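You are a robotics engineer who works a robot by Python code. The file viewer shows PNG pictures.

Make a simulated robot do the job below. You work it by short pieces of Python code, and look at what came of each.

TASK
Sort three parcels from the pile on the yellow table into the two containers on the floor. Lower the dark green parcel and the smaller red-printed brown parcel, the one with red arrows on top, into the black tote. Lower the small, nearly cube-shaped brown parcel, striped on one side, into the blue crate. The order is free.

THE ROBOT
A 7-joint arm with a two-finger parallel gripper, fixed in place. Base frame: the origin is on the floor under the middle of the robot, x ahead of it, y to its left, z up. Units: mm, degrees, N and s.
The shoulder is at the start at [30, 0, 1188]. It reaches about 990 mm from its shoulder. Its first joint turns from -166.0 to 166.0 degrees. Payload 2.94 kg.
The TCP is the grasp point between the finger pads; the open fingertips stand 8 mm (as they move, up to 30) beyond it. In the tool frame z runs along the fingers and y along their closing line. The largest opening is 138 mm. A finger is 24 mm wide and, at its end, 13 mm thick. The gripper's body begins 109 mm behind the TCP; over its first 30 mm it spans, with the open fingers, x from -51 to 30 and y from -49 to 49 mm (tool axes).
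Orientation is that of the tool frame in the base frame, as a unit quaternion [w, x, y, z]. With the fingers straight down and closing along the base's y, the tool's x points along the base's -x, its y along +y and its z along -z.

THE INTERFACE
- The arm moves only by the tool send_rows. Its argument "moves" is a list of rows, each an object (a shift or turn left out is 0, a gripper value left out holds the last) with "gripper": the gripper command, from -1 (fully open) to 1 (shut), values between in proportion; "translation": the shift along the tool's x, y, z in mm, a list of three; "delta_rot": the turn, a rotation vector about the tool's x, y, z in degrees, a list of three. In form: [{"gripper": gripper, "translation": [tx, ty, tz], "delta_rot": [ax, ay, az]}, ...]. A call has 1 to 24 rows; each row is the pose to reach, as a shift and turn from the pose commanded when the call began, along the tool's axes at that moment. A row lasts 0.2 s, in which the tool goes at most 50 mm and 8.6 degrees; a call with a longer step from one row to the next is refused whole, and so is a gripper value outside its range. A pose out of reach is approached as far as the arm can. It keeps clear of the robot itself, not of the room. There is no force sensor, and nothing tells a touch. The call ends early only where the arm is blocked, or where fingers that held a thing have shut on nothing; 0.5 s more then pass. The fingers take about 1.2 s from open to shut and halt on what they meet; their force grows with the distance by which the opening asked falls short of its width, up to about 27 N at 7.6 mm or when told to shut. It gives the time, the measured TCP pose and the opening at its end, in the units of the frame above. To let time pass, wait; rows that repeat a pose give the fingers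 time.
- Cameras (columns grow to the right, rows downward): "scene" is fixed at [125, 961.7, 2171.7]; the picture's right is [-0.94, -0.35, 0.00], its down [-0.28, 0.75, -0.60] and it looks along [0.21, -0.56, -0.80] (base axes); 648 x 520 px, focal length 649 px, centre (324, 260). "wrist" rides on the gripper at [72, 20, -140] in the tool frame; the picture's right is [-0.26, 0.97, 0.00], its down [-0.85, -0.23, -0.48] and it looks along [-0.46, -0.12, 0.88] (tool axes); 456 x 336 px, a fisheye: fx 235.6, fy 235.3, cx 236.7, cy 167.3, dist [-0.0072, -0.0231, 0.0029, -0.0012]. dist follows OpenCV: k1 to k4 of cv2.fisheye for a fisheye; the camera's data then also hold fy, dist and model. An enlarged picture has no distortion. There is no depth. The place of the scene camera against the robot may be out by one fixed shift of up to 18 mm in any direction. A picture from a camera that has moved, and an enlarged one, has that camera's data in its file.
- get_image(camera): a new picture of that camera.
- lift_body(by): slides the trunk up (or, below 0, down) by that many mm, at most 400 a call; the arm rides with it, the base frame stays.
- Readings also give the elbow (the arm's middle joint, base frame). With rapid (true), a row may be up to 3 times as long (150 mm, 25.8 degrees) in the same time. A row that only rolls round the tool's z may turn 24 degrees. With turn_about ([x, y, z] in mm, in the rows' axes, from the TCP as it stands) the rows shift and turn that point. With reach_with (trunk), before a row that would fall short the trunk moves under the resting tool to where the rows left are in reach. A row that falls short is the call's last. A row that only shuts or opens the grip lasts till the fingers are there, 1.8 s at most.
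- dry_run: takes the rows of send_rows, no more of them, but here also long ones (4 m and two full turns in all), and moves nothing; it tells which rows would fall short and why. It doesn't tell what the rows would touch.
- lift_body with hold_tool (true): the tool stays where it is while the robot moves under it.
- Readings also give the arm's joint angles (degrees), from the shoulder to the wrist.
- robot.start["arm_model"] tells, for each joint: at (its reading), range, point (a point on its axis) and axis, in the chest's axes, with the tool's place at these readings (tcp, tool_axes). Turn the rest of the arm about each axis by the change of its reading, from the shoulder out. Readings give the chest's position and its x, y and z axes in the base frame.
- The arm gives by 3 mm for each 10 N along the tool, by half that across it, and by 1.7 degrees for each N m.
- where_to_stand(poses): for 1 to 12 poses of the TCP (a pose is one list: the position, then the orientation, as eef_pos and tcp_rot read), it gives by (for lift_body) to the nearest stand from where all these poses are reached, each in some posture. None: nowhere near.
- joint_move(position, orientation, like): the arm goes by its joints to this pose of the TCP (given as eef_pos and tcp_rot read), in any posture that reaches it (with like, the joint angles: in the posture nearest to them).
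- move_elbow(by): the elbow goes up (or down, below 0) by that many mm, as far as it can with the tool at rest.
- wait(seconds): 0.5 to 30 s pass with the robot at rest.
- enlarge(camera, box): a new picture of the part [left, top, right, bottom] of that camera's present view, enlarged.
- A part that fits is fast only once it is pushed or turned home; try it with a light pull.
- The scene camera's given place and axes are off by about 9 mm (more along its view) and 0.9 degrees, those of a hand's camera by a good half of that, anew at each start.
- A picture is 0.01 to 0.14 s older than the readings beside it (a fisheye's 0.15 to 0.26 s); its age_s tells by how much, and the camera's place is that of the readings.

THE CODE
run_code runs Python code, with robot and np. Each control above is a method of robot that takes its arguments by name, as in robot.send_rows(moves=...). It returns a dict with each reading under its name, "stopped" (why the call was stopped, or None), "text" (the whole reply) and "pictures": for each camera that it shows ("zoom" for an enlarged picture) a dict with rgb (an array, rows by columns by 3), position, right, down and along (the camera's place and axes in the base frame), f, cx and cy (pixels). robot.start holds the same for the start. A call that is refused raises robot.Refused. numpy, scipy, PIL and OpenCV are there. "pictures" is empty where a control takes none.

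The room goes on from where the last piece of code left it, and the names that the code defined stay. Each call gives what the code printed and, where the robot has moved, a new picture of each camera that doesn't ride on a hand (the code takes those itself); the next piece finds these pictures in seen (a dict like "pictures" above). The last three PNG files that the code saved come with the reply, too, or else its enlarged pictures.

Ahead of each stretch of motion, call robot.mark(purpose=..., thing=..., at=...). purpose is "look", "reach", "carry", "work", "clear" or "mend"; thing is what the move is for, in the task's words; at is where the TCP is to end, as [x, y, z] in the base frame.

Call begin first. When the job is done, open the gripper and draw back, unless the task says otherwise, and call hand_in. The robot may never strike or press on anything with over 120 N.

Request:
begin()

```text
The code runs in /workdir/runs/start0.
time_s: 0.0
eef_pos: [332.7, -236.9, 1089.7]
tcp_rot: [0.001, -0.001, 1.0, 0.0]
opening: 138.1
joint angles: [34.8, 7.6, -3.6, 118.6, 0.6, 53.8, -38.7]
elbow: [95.1, -48.1, 1540.4]
trunk travel left (down, up): [-408.0, 46.0]
chest position: [1.1, 0.1, 1188.8]
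chest axes: [[1.0, 0.0, 0.0], [0.0, 1.0, 0.0], [0.0, 0.0, 1.0]]
at 0 s; pictures: scene
```

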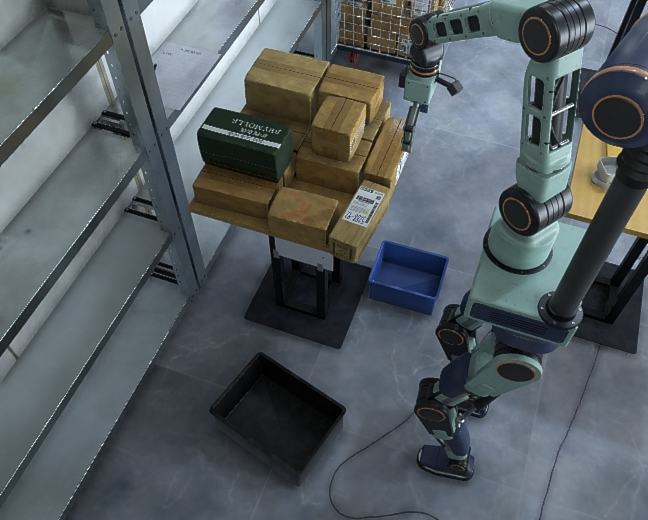

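```python
print(robot.start['text']); print(robot.start['arm_model'])
from PIL import Image
import cv2
def save(p,name): Image.fromarray(np.asarray(p['rgb'] if isinstance(p,dict) else p).astype(np.uint8)).save(name)
s=robot.get_image(camera='scene')['pictures']['scene']
print({k:v for k,v in s.items() if k!='rgb'})
z=robot.enlarge(camera='scene',box=[180,30,430,280])['pictures']['zoom']
print({k:v for k,v in z.items() if k!='rgb'}, z['rgb'].shape)
save(z,'z.png')
w=robot.get_image(camera='wrist')['pictures']['wrist']
print({k:v for k,v in w.items() if k!='rgb'})
save(cv2.resize(w['rgb'],None,fx=2,fy=2),'w.png')
```

```text
time_s: 0.0
eef_pos: [332.7, -236.9, 1089.7]
tcp_rot: [0.001, -0.001, 1.0, 0.0]
opening: 138.1
joint angles: [34.8, 7.6, -3.6, 118.6, 0.6, 53.8, -38.7]
elbow: [95.1, -48.1, 1540.4]
trunk travel left (down, up): [-408.0, 46.0]
chest position: [1.1, 0.1, 1188.8]
chest axes: [[1.0, 0.0, 0.0], [0.0, 1.0, 0.0], [0.0, 0.0, 1.0]]
{'at': [34.78, 7.63, -3.57, 118.55, 0.58, 53.83, -38.66], 'range': [[-164.0, 164.0], [-84.0, 118.0], [-147.0, 147.0], [2.0, 147.0], [-164.0, 164.0], [-115.0, 115.0], [-172.0, 172.0]], 'point': [[30.0, 0.0, -140.0], [30.0, 0.0, 0.0], [41.8, -8.2, 107.0], [95.8, -48.3, 352.3], [182.4, -117.1, 313.8], [332.4, -237.2, 173.4], [332.4, -237.2, 103.4]], 'axis': [[0.0, 0.0, -1.0], [0.5705, 0.8213, 0.0], [0.109, -0.0757, 0.9912], [0.62, 0.7845, -0.0083], [0.6304, -0.5044, -0.5901], [0.6248, 0.7808, 0.0], [0.0, -0.0001, -1.0]], 'slides': [False, False, False, False, False, False, False], 'tcp': [332.4, -237.2, -98.6], 'tool_axes': [[-1.0, 0.0, 0.0], [0.0, 1.0, -0.0001], [0.0, -0.0001, -1.0]]}
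{'position': array([ 125. ,  961.7, 2171.7]), 'right': array([-0.9367, -0.35  ,  0.    ]), 'down': array([-0.2811,  0.7523, -0.5958]), 'along': array([ 0.2085, -0.5581, -0.8031]), 'f': 648.6, 'cx': 324.0, 'cy': 260.0, 'age_s': 0.103}
{'position': array([ 125. ,  961.7, 2171.7]), 'right': array([-0.9367, -0.35  ,  0.    ]), 'down': array([-0.2811,  0.7523, -0.5958]), 'along': array([ 0.2085, -0.5581, -0.8031]), 'f': 1349.1, 'cx': 363.5, 'cy': 478.4, 'age_s': 0.103} (520, 648, 3)
{'position': array([ 260.2, -218.1, 1229.5]), 'right': array([ 2.629e-01,  9.649e-01, -4.000e-04]), 'down': array([ 0.8488, -0.2311,  0.4757]), 'along': array([ 0.4588, -0.1253, -0.8797]), 'f': 235.6, 'cx': 236.7, 'cy': 167.3, 'fy': 235.3, 'dist': array([-0.0072, -0.0231,  0.0029, -0.0012]), 'model': 'fisheye', 'age_s': 0.18}
at 0 s; pictures: z.png, w.png
```

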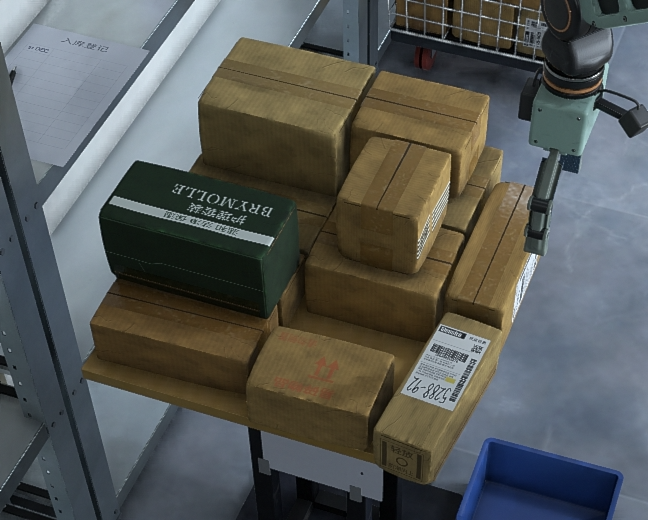

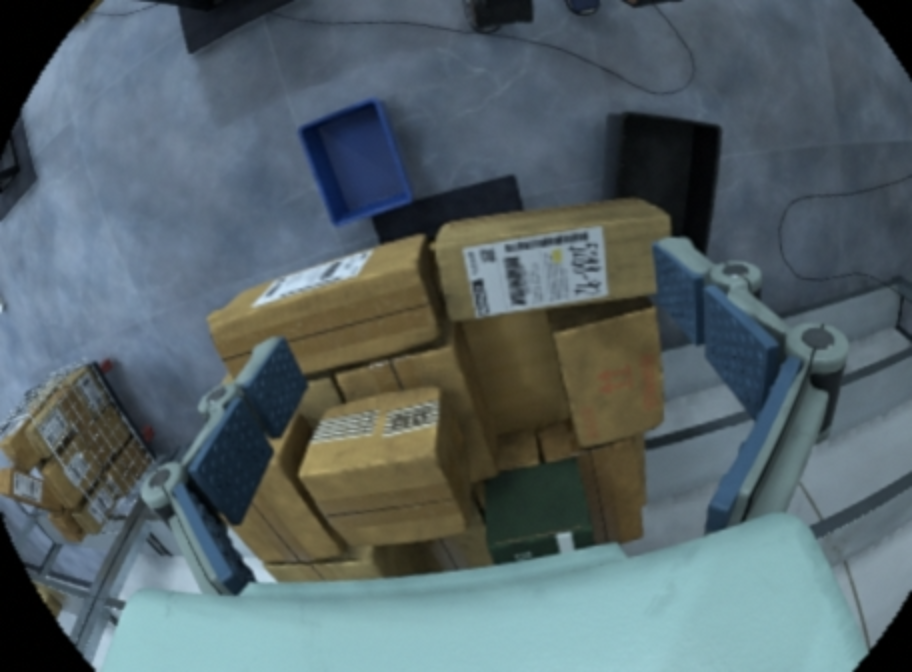

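```python
S0=s; W0=w
def zoom(cam,box,name=None):
    z=robot.enlarge(camera=cam,box=box)['pictures']['zoom']
    if name: save(cv2.resize(z['rgb'],None,fx=2,fy=2,interpolation=cv2.INTER_CUBIC),name)
    print({k:v for k,v in z.items() if k!='rgb'}, z['rgb'].shape)
    return z
Zg=zoom('scene',[185,95,310,195],'g.png')
Zr=zoom('scene',[255,165,380,265],'r.png')
Zc=zoom('scene',[280,85,405,185],'c.png')
```

```text
{'position': array([ 125. ,  961.7, 2171.7]), 'right': array([-0.9367, -0.35  ,  0.    ]), 'down': array([-0.2811,  0.7523, -0.5958]), 'along': array([ 0.2085, -0.5581, -0.8031]), 'f': 3362.4, 'cx': 720.6, 'cy': 856.2, 'age_s': 0.103} (520, 648, 3)
{'position': array([ 125. ,  961.7, 2171.7]), 'right': array([-0.9367, -0.35  ,  0.    ]), 'down': array([-0.2811,  0.7523, -0.5958]), 'along': array([ 0.2085, -0.5581, -0.8031]), 'f': 3362.4, 'cx': 357.7, 'cy': 493.3, 'age_s': 0.103} (520, 648, 3)
{'position': array([ 125. ,  961.7, 2171.7]), 'right': array([-0.9367, -0.35  ,  0.    ]), 'down': array([-0.2811,  0.7523, -0.5958]), 'along': array([ 0.2085, -0.5581, -0.8031]), 'f': 3362.4, 'cx': 228.1, 'cy': 908.0, 'age_s': 0.103} (520, 648, 3)
at 0 s; pictures: g.png, r.png, c.png
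```

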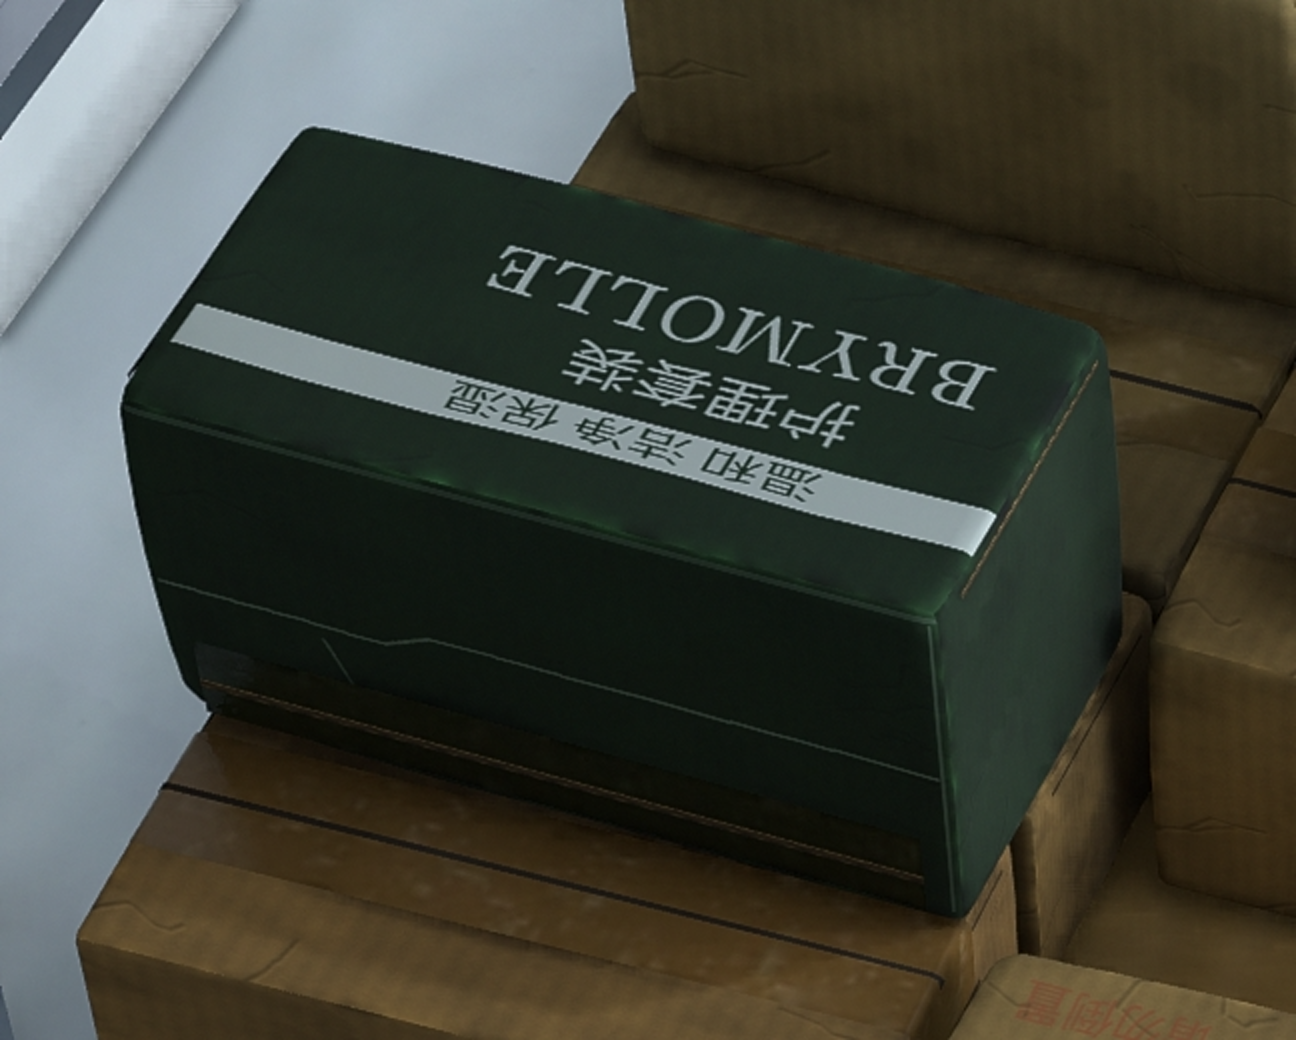

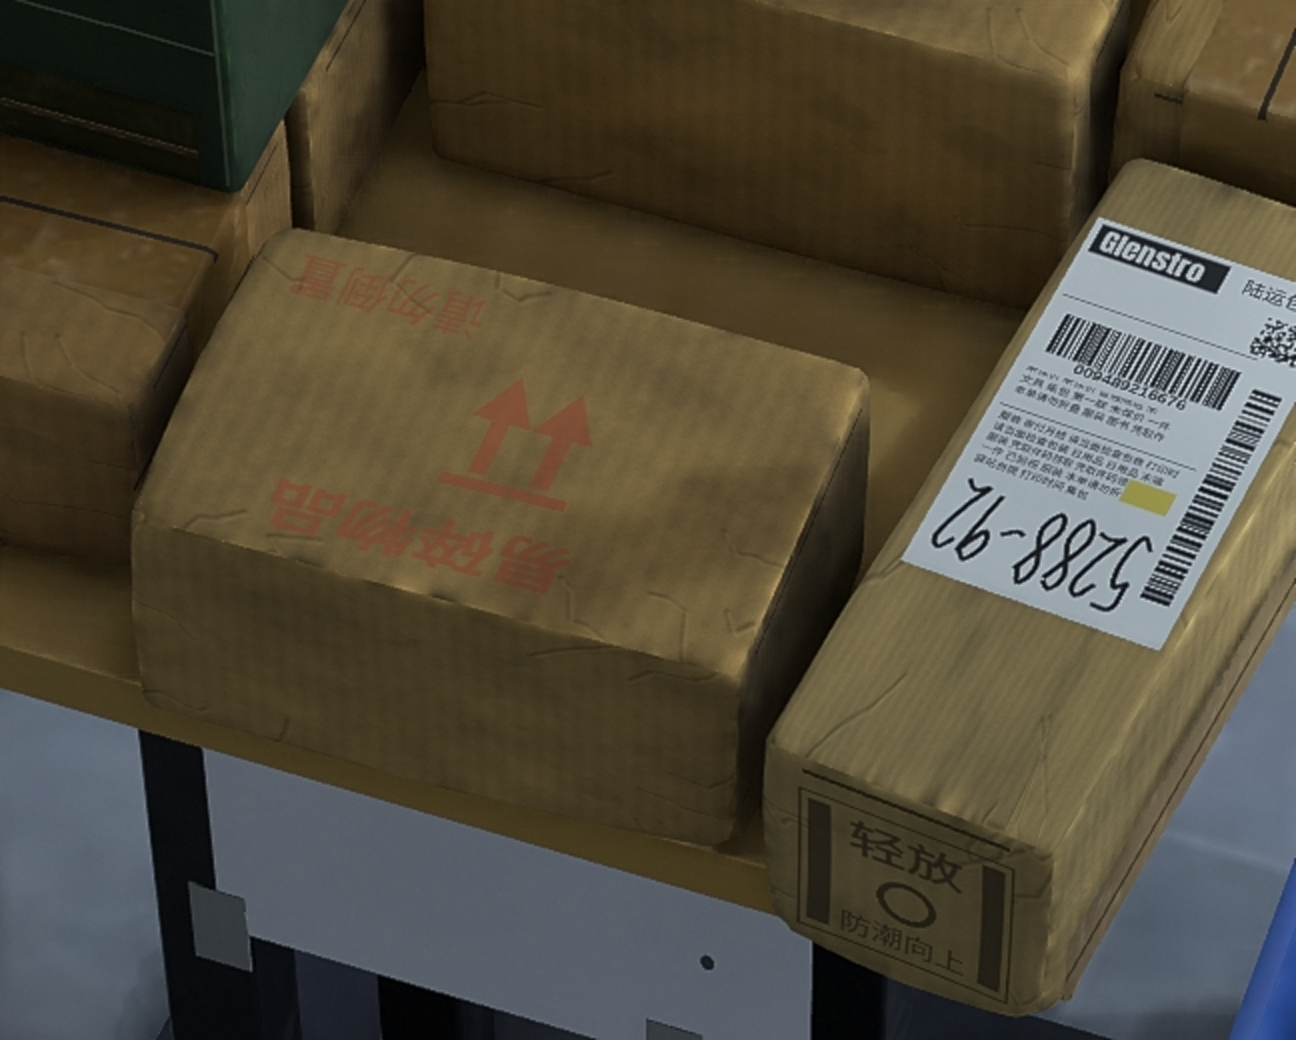

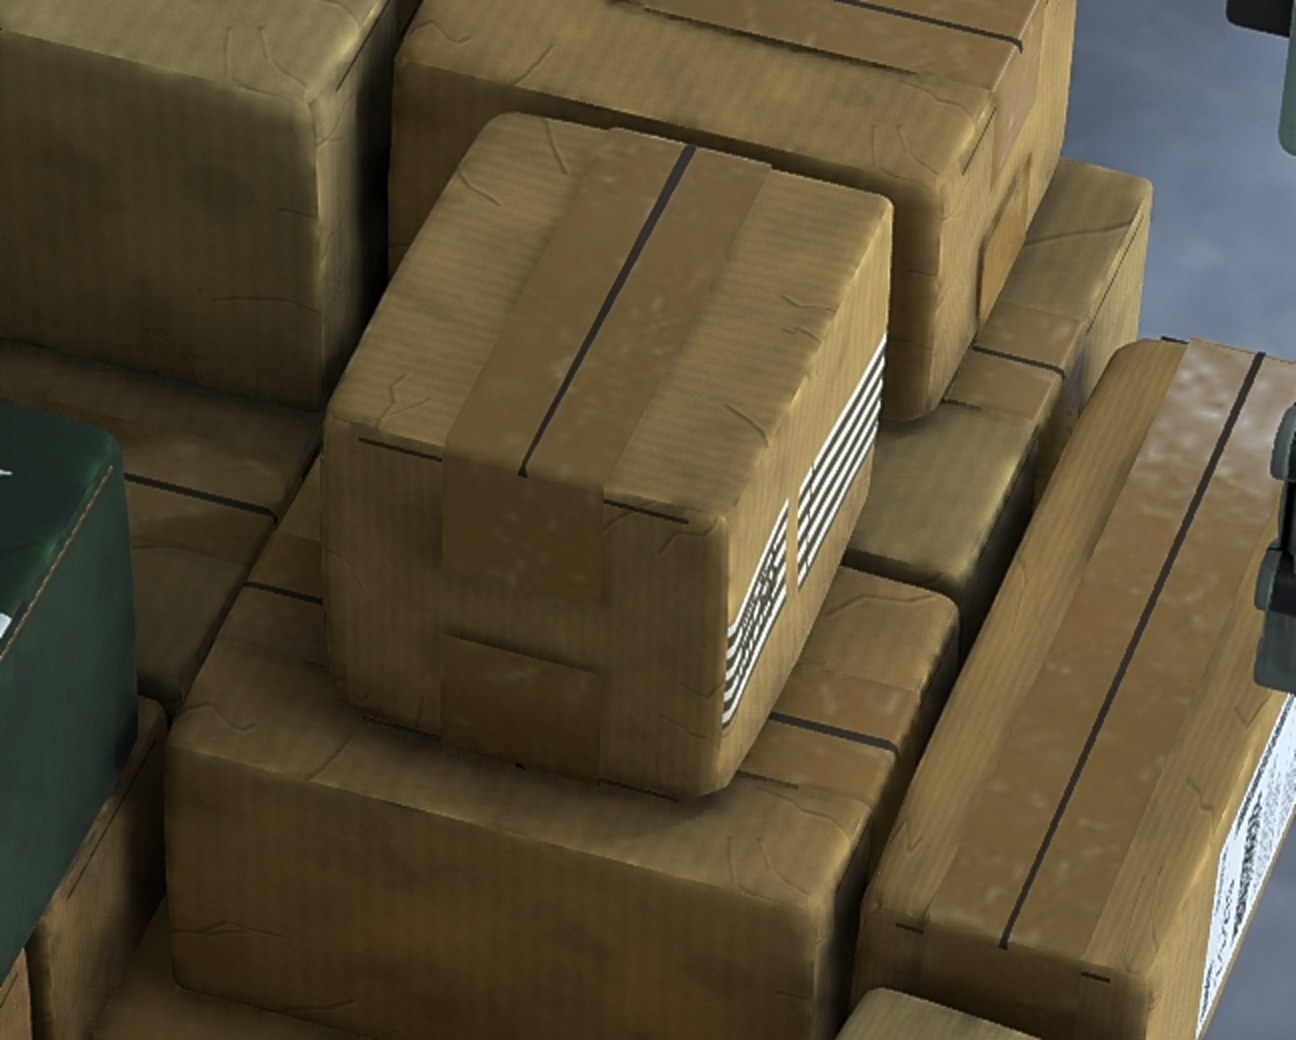

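```python
Wc=zoom('wrist',[130,170,270,290],'wc.png')
Wr=zoom('wrist',[230,135,350,290],'wr.png')
Wb=zoom('wrist',[130,35,230,125],'wb.png')
```

```text
{'position': array([ 260.2, -218.1, 1229.5]), 'right': array([ 2.629e-01,  9.649e-01, -4.000e-04]), 'down': array([ 0.8488, -0.2311,  0.4757]), 'along': array([ 0.4588, -0.1253, -0.8797]), 'f': 645.8, 'cx': 354.1, 'cy': 20.2, 'age_s': 0.18} (456, 456, 3)
{'position': array([ 260.2, -218.1, 1229.5]), 'right': array([ 2.629e-01,  9.649e-01, -4.000e-04]), 'down': array([ 0.8488, -0.2311,  0.4757]), 'along': array([ 0.4588, -0.1253, -0.8797]), 'f': 577.3, 'cx': 66.6, 'cy': 86.7, 'age_s': 0.18} (456, 456, 3)
{'position': array([ 260.2, -218.1, 1229.5]), 'right': array([ 2.629e-01,  9.649e-01, -4.000e-04]), 'down': array([ 0.8488, -0.2311,  0.4757]), 'along': array([ 0.4588, -0.1253, -0.8797]), 'f': 856.9, 'cx': 480.2, 'cy': 603.9, 'age_s': 0.18} (456, 456, 3)
at 0 s; pictures: wc.png, wr.png, wb.png
```

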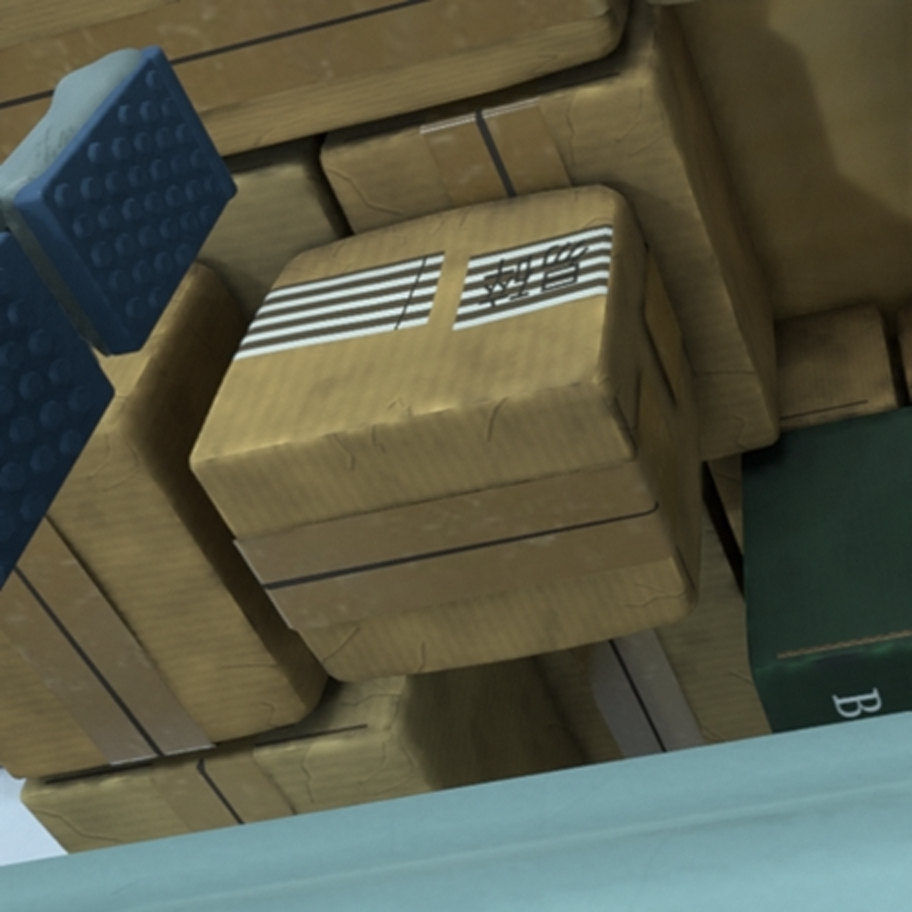

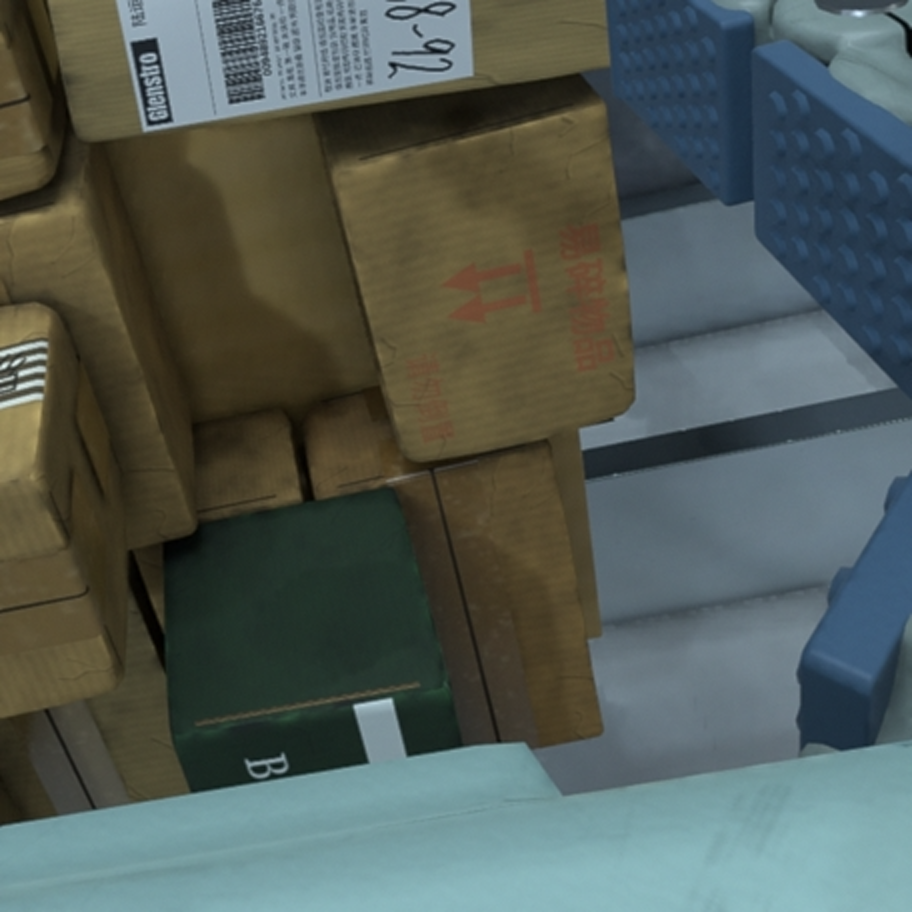

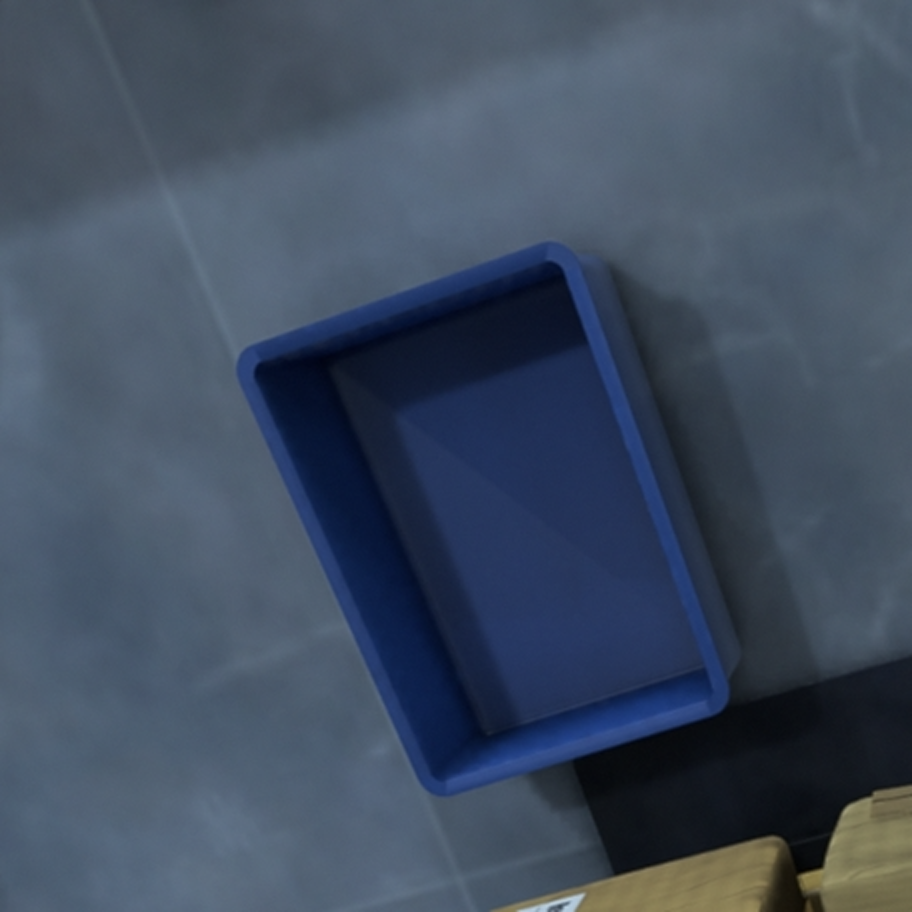

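```python
Wt=zoom('wrist',[280,40,380,140],'wt.png')
Zb=zoom('scene',[345,225,470,325],'b.png')
Zt=zoom('scene',[185,340,375,492],'t.png')
```

```text
{'position': array([ 260.2, -218.1, 1229.5]), 'right': array([ 2.629e-01,  9.649e-01, -4.000e-04]), 'down': array([ 0.8488, -0.2311,  0.4757]), 'along': array([ 0.4588, -0.1253, -0.8797]), 'f': 730.1, 'cx': -136.4, 'cy': 534.3, 'age_s': 0.18} (456, 456, 3)
{'position': array([ 125. ,  961.7, 2171.7]), 'right': array([-0.9367, -0.35  ,  0.    ]), 'down': array([-0.2811,  0.7523, -0.5958]), 'along': array([ 0.2085, -0.5581, -0.8031]), 'f': 3362.4, 'cx': -108.9, 'cy': 182.2, 'age_s': 0.103} (520, 648, 3)
{'position': array([ 125. ,  961.7, 2171.7]), 'right': array([-0.9367, -0.35  ,  0.    ]), 'down': array([-0.2811,  0.7523, -0.5958]), 'along': array([ 0.2085, -0.5581, -0.8031]), 'f': 2212.1, 'cx': 474.1, 'cy': -272.0, 'age_s': 0.103} (520, 648, 3)
at 0 s; pictures: wt.png, b.png, t.png
```

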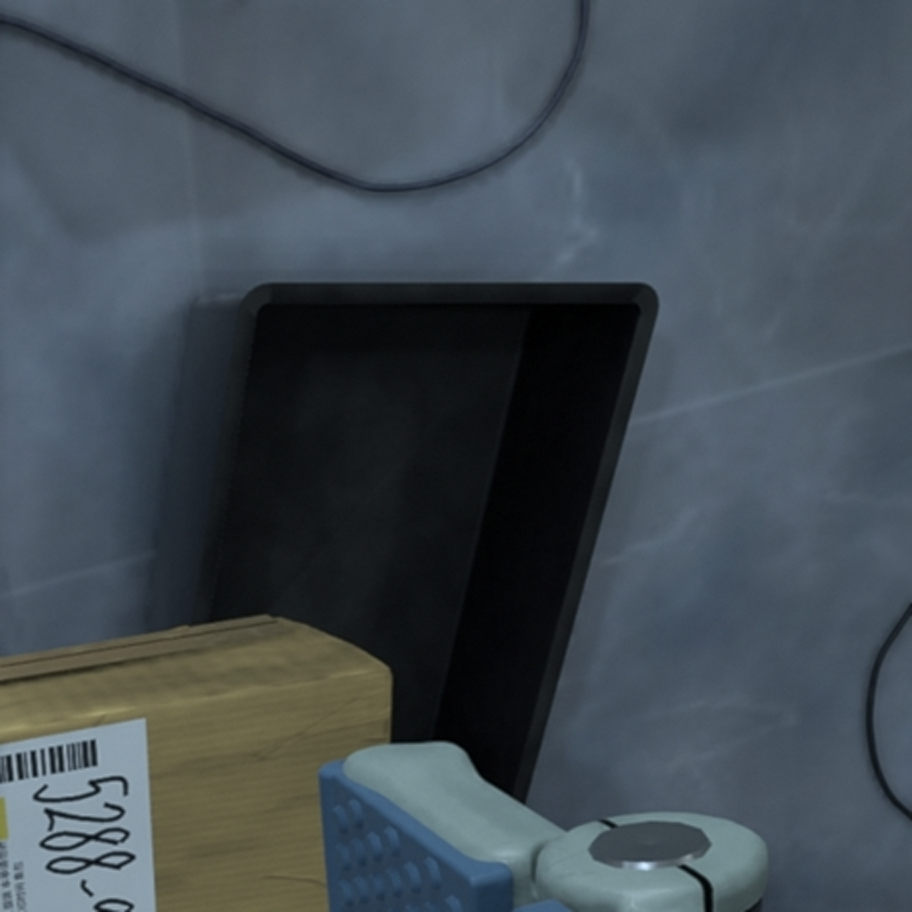

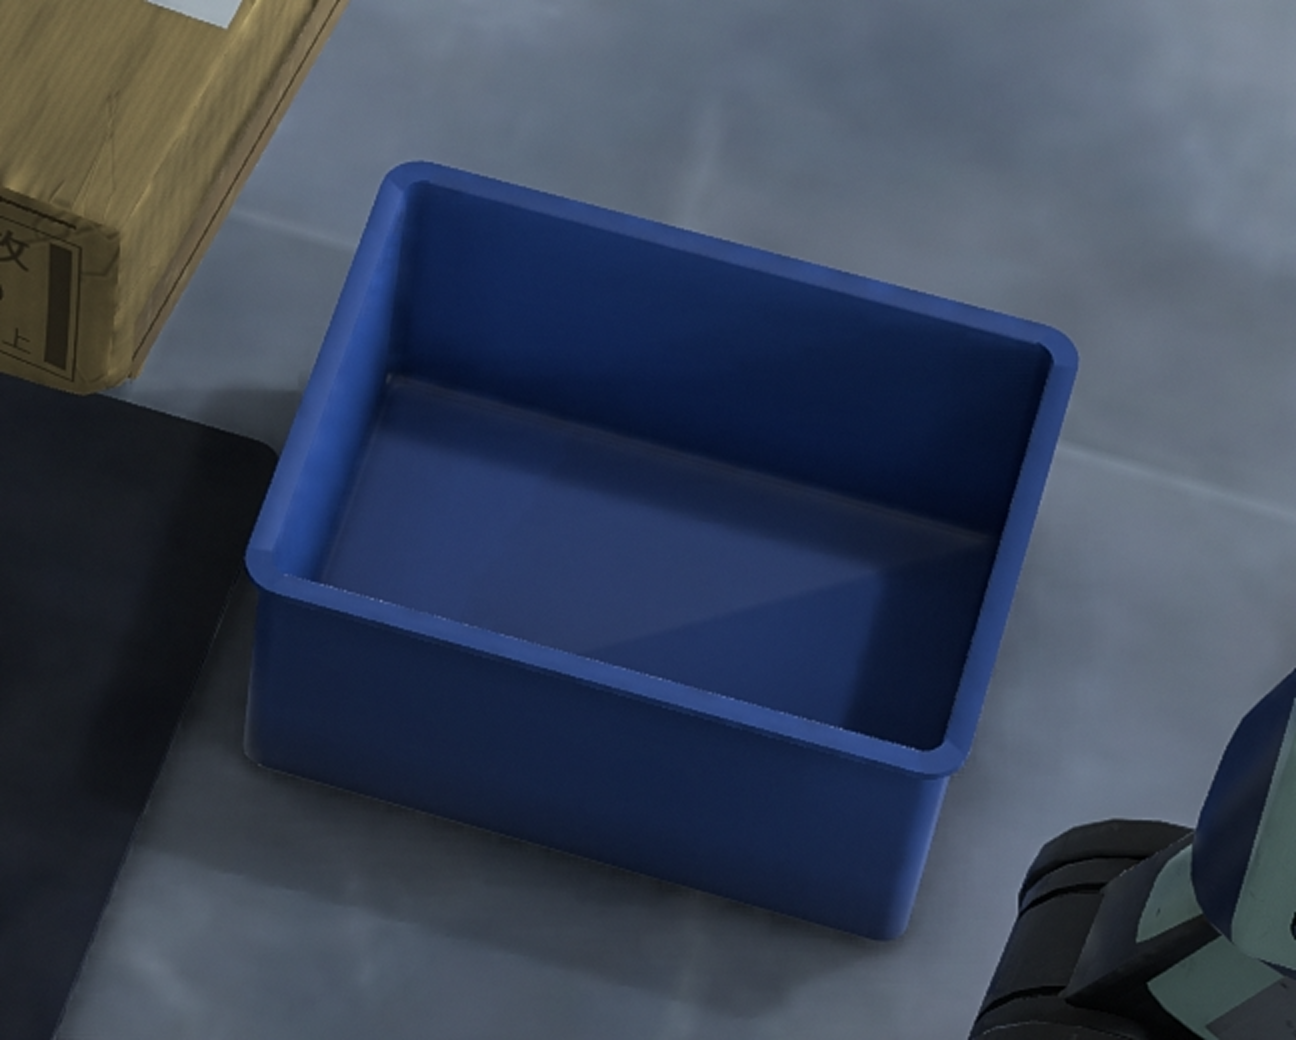

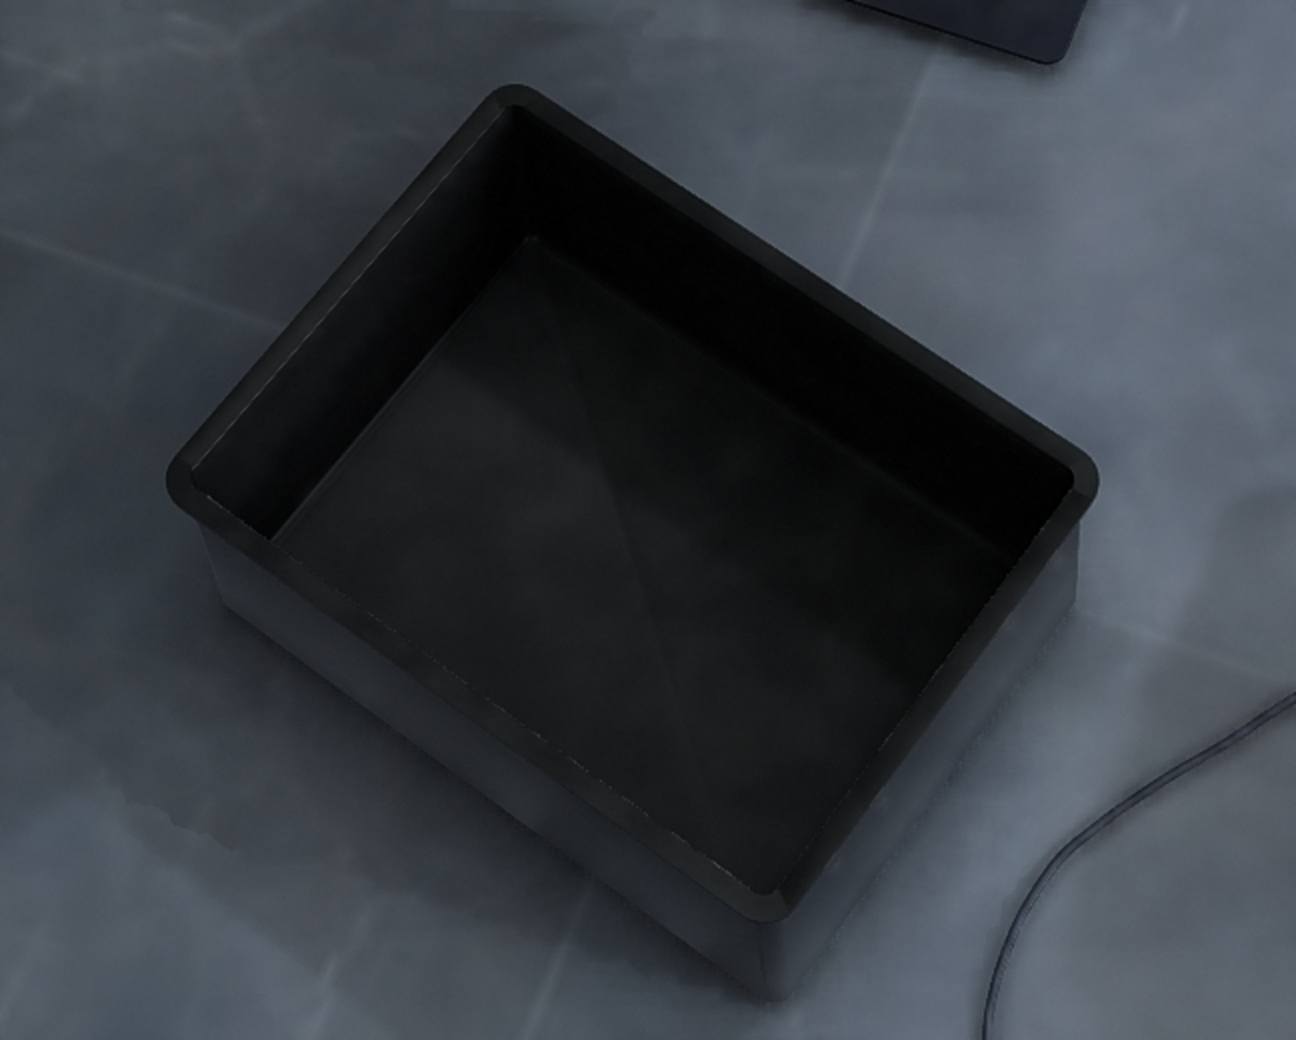

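```python
from scipy.spatial.transform import Rotation as Rot, Slerp
from scipy.optimize import least_squares
np.set_printoptions(precision=1,suppress=True,linewidth=150)
def ray(c,uv,k=2):
    u=(uv[0]+.5)/k; v=(uv[1]+.5)/k
    d=np.array(c['along'])+np.array(c['right'])*(u-c['cx'])/c['f']+np.array(c['down'])*(v-c['cy'])/c['f']
    return np.array(c['position'],float),d/np.linalg.norm(d)
def tri(rs):
    A=np.zeros((3,3));b=np.zeros(3)
    for o,d in rs:
        M=np.eye(3)-np.outer(d,d);A+=M;b+=M@o
    p=np.linalg.solve(A,b)
    return p,np.array([np.linalg.norm(np.cross(p-o,d)) for o,d in rs])
def onz(r,z):
    o,d=r; return o+d*(z-o[2])/d[2]
pairs={'c_t+':(Zc,(523,473),Wc,(656,508)),'c_t-':(Zc,(692,147),Wc,(265,586)),
'c-+':(Zc,(727,515),Wc,(603,385)),'c--':(Zc,(890,200),Wc,(193,463)),'c+-':(Zc,(497,113),Wc,(335,682)),'c++':(Zc,(325,413),Wc,(695,608)),
'ra1':(Zr,(520,378),Wr,(449,318)),'ra2':(Zr,(584,396),Wr,(441,284)),'rb1':(Zr,(441,478),Wr,(535,311)),'rb2':(Zr,(565,505),Wr,(528,252)),
'l1':(Zr,(1099,217),Wr,(144,131)),'l2':(Zr,(902,561),Wr,(473,76)),'l3':(Zr,(1161,649),Wt,(145,718)),
'g1':(Zg,(996,514),Wr,(355,704)),'g2':(Zg,(972,556),Wr,(392,698)),
'b+-':(Zb,(415,183),Wb,(440,782)),'b--':(Zb,(1050,347),Wb,(255,365)),'b-+':(Zb,(940,750),Wb,(560,260)),'b++':(Zb,(270,570),Wb,(715,698)),
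'bf':(Zb,(390,376),Wb,(487,735)),
't--':(Zt,(1076,480),Wt,(260,304)),'t-+':(Zt,(770,897),Wt,(641,304))}
for k,(a,ua,b,ub) in pairs.items():
    print(k,*tri([ray(a,ua),ray(b,ub)]))
Zh=zoom('scene',[360,55,485,160],'h.png')
```

```text
c_t+ [ 585.6 -326.   929.5] [3.8 3.8]
c_t- [ 588.4 -469.4  927.8] [4.2 4.2]
c-+ [ 526.8 -325.6  933.1] [4.3 4.3]
c-- [ 528.8 -468.   927. ] [4.4 4.4]
c+- [ 646.8 -468.8  924.1] [3.7 3.7]
c++ [ 644.  -329.9  926. ] [6.2 6.2]
ra1 [ 598.5 -161.8  801. ] [4.3 4.3]
ra2 [ 579.9 -162.6  800.1] [4.5 4.5]
rb1 [ 606.2 -123.1  798.8] [4. 4.]
rb2 [ 570.6 -123.4  802.4] [3.8 3.8]
l1 [ 468.7 -270.3  805.2] [4.4 4.4]
l2 [ 479.2 -136.   804. ] [3.5 3.5]
l3 [ 404.8 -130.3  806.1] [3.6 3.6]
g1 [ 700.9 -242.8  910.9] [4.8 4.8]
g2 [ 701.3 -226.9  910.3] [4.3 4.3]
b+- [ 448.3 -609.7  147.4] [5.4 5.4]
b-- [ 201.6 -607.4  164.7] [5.1 5.1]
b-+ [ 196.2 -427.5  150.9] [3.8 3.8]
b++ [ 446.5 -426.6  136.2] [5.3 5.3]
bf [ 448.2 -609.6   23.3] [6.1 6.1]
t-- [370.4 115.1 149.7] [4.3 4.3]
t-+ [435.  355.8 149.8] [3.3 3.3]
{'position': array([ 125. ,  961.7, 2171.7]), 'right': array([-0.9, -0.3,  0. ]), 'down': array([-0.3,  0.8, -0.6]), 'along': array([ 0.2, -0.6, -0.8]), 'f': 3212.2, 'cx': -163.8, 'cy': 1015.2, 'age_s': 0.103} (520, 648, 3)
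at 0 s; pictures: h.png
```

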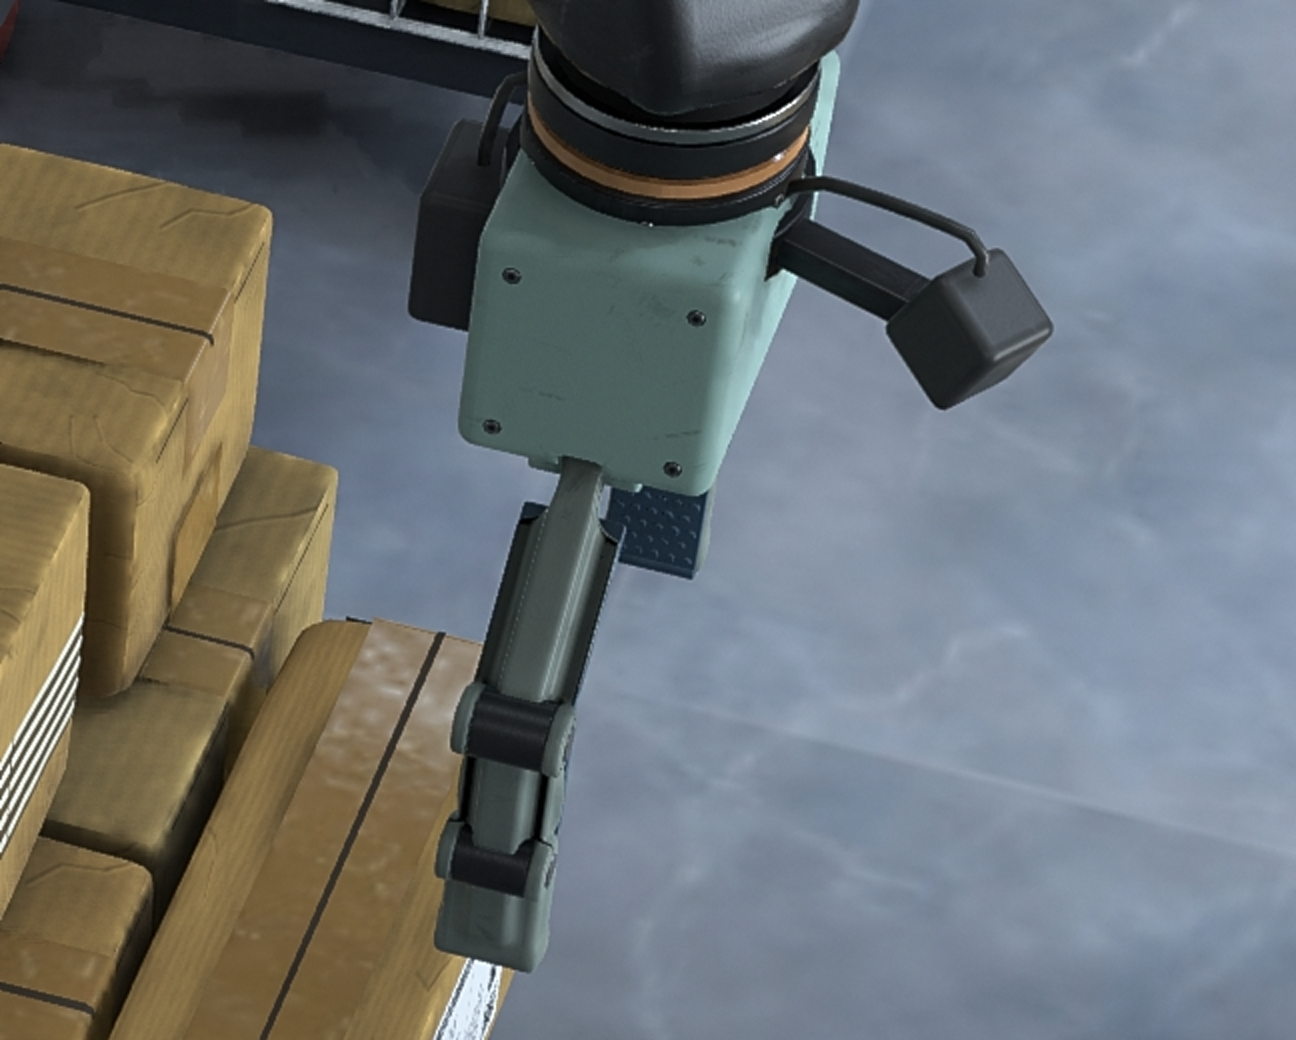

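```python
def proj(c,p,k=2):
    q=np.array(p,float)-c['position']
    x,y,z=q@c['right'],q@c['down'],q@c['along']
    return np.array([(c['cx']+c['f']*x/z)*k-.5,(c['cy']+c['f']*y/z)*k-.5])
for p in [[344.7,-154.9,1081.7],[320.7,-154.9,1081.7],[320.7,-305.9,1081.7],[260.2,-218.1,1229.5]]:
    print(p,proj(Zh,p))
Wf=zoom('wrist',[60,60,440,320],'wf.png')
for p in [[344.7,-167.9,1081.7],[320.7,-167.9,1081.7],[320.7,-305.9,1081.7],[344.7,-305.9,1081.7]]:
    print(p,proj(Wf,p),proj(Wc,p),proj(Wt,p))
def Rdown(yaw): # yaw 0: start orientation
    return Rot.from_euler('z',yaw,degrees=True)*Rot.from_matrix(np.diag([-1.,1,-1]))
def q_of(R):
    x,y,z,w=R.as_quat(); return [float(w),float(x),float(y),float(z)]
for nm,p,y in [('cube',[587,-398,890],90),('cube',[587,-398,890],-90),('green',[820,-270,870],0),('red',[590,-150,770],0),('crate',[323,-518,100],90),('crate',[323,-518,100],-90),('tote',[570,190,100],0),('tote',[570,190,60],0),('tote',[460,220,60],90)]:
    try: print(nm,p,y,robot.where_to_stand(poses=[p+q_of(Rdown(y))])['text'])
    except robot.Refused as e: print(e)
```

```text
[344.7, -154.9, 1081.7] [441.6 980.1]
[320.7, -154.9, 1081.7] [ 537.9 1004.9]
[320.7, -305.9, 1081.7] [702.  608.6]
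[260.2, -218.1, 1229.5] [946.2 408.8]
{'position': array([ 260.2, -218.1, 1229.5]), 'right': array([ 0.3,  1. , -0. ]), 'down': array([ 0.8, -0.2,  0.5]), 'along': array([ 0.5, -0.1, -0.9]), 'f': 134.7, 'cx': 166.9, 'cy': 166.9, 'age_s': 0.18} (456, 456, 3)
[344.7, -167.9, 1081.7] [450.5 316.4] [1269.7  -41.1] [362.1 976.6]
[320.7, -167.9, 1081.7] [447.8 279. ] [1256.8 -220.6] [347.5 773.6]
[320.7, -305.9, 1081.7] [223.6 335.4] [181.6  50.1] [-868.1 1079.6]
[344.7, -305.9, 1081.7] [239.7 365.8] [259.1 195.8] [-780.5 1244.4]
cube [587, -398, 890] 90 by: None
cube [587, -398, 890] -90 by: None
green [820, -270, 870] 0 by: None
red [590, -150, 770] 0 by: -100.0
crate [323, -518, 100] 90 by: None
crate [323, -518, 100] -90 by: None
tote [570, 190, 100] 0 by: None
tote [570, 190, 60] 0 by: None
tote [460, 220, 60] 90 by: -400.0
at 0 s; pictures: scene, wf.png
```

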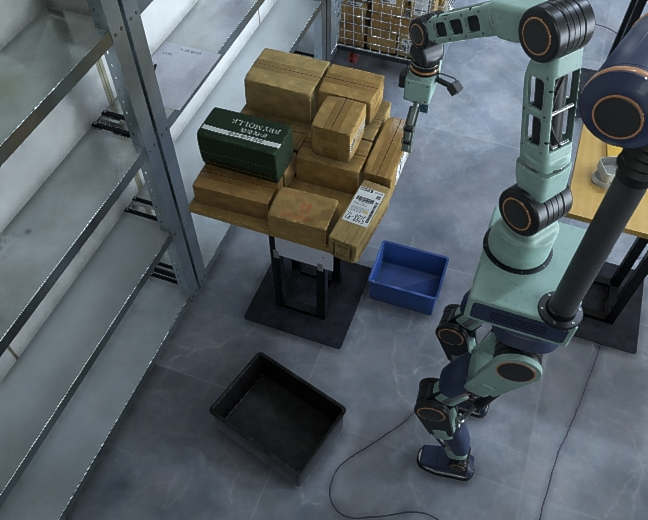

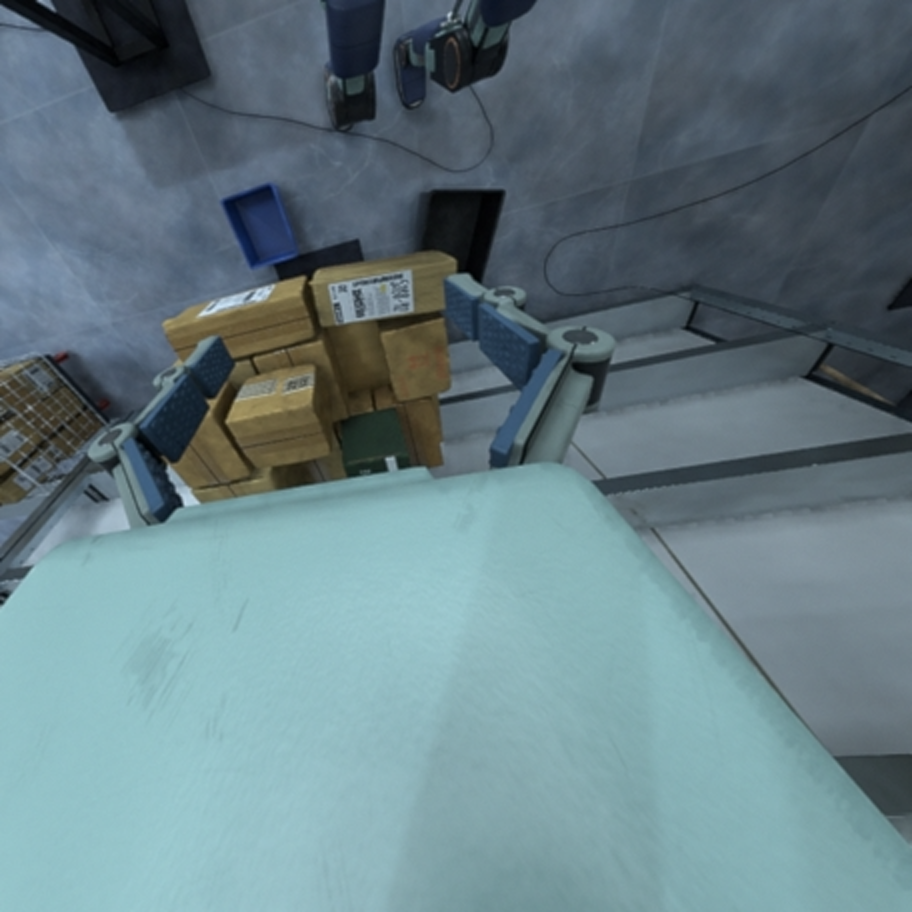

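```python
def Rq(q): return Rot.from_quat([q[1],q[2],q[3],q[0]])
def is_scene(c): return abs(c['position'][2]-2171.7)<1
def corr(c,x):
    e=x[:6] if is_scene(c) else x[6:12]
    M=np.array([c['right'],c['down'],c['along']]).T
    M2=M@Rot.from_rotvec(e[3:],degrees=True).as_matrix()
    d=dict(c); d['position']=np.array(c['position'])+M@e[:3]; d['right'],d['down'],d['along']=M2.T
    return d
obs={k:[(a,ua),(b,ub)] for k,(a,ua,b,ub) in pairs.items()}
wts={k:(6. if k in('c-+','c--','c+-','c++') else 3. if k[0] in 'bt' else 2.) for k in obs}
known=[(Zh,(435,951),[344.7,-154.9,1081.7],6),(Zh,(533,974),[320.7,-154.9,1081.7],6),(Zh,(695,578),[320.7,-305.9,1081.7],5),
(Wc,(158,46),[320.7,-305.9,1081.7],8),(Wc,(237,190),[344.7,-305.9,1081.7],8),(Wt,(319,768),[320.7,-167.9,1081.7],10)]
samez=[(['b+-','b--','b-+','b++'],1.),(['t--','t-+'],1.),(['c_t+','c_t-'],1.5),(['ra1','ra2','rb1','rb2'],1.5),(['l1','l2','l3'],1.5)]
fixz={'bf':(5,3)}
def BA():
    keys=list(obs)
    P0=np.array([tri([ray(c,u) for c,u in obs[k]])[0] for k in keys])
    def res(v):
        x=v[:12];P=dict(zip(keys,v[12:].reshape(-1,3)))
        r=list(x/np.array([9,9,12,.6,.6,.6,3,3,4,.35,.35,.35]))
        for k in keys:
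            for c,u in obs[k]: r+=list((proj(corr(c,x),P[k])-u)/wts.get(k,2.))
        for c,u,p,s_ in known: r+=list((proj(corr(c,x),p)-u)/s_)
        for ks,s_ in samez:
            zz=np.array([P[k][2] for k in ks]); r+=list((zz-zz.mean())/s_)
        for k,(z_,s_) in fixz.items(): r.append((P[k][2]-z_)/s_)
        return np.array(r)
    o=least_squares(res,np.r_[np.zeros(12),P0.ravel()],loss='soft_l1',f_scale=2)
    cov=np.linalg.inv(o.jac.T@o.jac); sd=np.sqrt(np.diag(cov))
    print('cost',o.cost,'x',np.round(o.x[:12],2).tolist())
    for k,p,s_ in zip(keys,o.x[12:].reshape(-1,3),sd[12:].reshape(-1,3)): print(k,p,s_,[ (proj(corr(c,o.x),p)-u).round(0).tolist() for c,u in obs[k]])
    return o.x[:12],dict(zip(keys,o.x[12:].reshape(-1,3)))
X,P=BA()
```

```text
cost 7.5055844853425695 x [-0.74, -0.24, 2.47, -0.24, 0.07, 0.13, 2.3, 0.08, -0.31, -0.19, 0.19, -0.03]
c_t+ [ 582.  -319.2  931.1] [1.8 1.6 2.1] [[-0.0, -2.0], [1.0, -1.0]]
c_t- [ 582.4 -458.5  932.1] [2.1 2.2 2.3] [[-0.0, 0.0], [-0.0, -0.0]]
c-+ [ 524.3 -319.6  933.7] [2.4 2.6 3.4] [[0.0, 0.0], [-0.0, 0.0]]
c-- [ 523.5 -456.8  931.7] [3.1 4.4 4.6] [[0.0, 1.0], [-0.0, 1.0]]
c+- [ 640.1 -457.7  928.6] [3.4 4.1 4.1] [[-0.0, -1.0], [1.0, -1.0]]
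c++ [ 640.  -323.3  928.1] [2.9 3.  3.6] [[1.0, 6.0], [-3.0, 7.0]]
ra1 [ 597.3 -156.9  800.4] [2.1 1.9 2.3] [[-0.0, 0.0], [-0.0, 0.0]]
ra2 [ 578.9 -157.6  799.7] [2.  1.8 2.3] [[0.0, 0.0], [0.0, 1.0]]
rb1 [ 604.8 -117.9  799. ] [2.2 1.9 2.3] [[0.0, -1.0], [1.0, -0.0]]
rb2 [ 569.7 -118.7  801. ] [2.  1.8 2.3] [[-1.0, -0.0], [-1.0, -1.0]]
l1 [ 468.5 -266.2  801.9] [1.7 1.6 2.1] [[0.0, 0.0], [-0.0, 1.0]]
l2 [ 478.8 -131.3  801.6] [1.8 1.6 2.1] [[-0.0, -1.0], [0.0, -1.0]]
l3 [ 404.8 -125.9  802.1] [1.7 1.5 1.9] [[0.0, 0.0], [-0.0, 0.0]]
g1 [ 697.2 -237.1  912.6] [2.2 1.9 2.4] [[0.0, 1.0], [-1.0, 2.0]]
g2 [ 697.6 -221.2  911.9] [2.2 1.9 2.4] [[0.0, 0.0], [-0.0, 0.0]]
b+- [ 450.7 -611.5  129.7] [4.5 5.3 5.9] [[-1.0, -0.0], [-1.0, -1.0]]
b-- [ 201.8 -618.9  129.9] [4.3 5.3 5.9] [[1.0, 2.0], [-1.0, 4.0]]
b-+ [ 196.1 -428.9  129.7] [4.3 4.5 5.9] [[-1.0, 0.0], [-1.0, -1.0]]
b++ [ 447.3 -421.4  129.4] [4.5 4.6 5.9] [[0.0, -2.0], [3.0, -1.0]]
bf [ 450.8 -610.8    5. ] [4.9 5.2 2.9] [[-0.0, -0.0], [-0.0, -0.0]]
t-- [371.3 121.5 145.8] [4.9 4.3 5.5] [[1.0, -1.0], [1.0, 1.0]]
t-+ [435.8 362.3 146.1] [5.5 4.8 5.5] [[-0.0, 1.0], [-1.0, -0.0]]
at 0 s; pictures: none, as the robot has not moved
```

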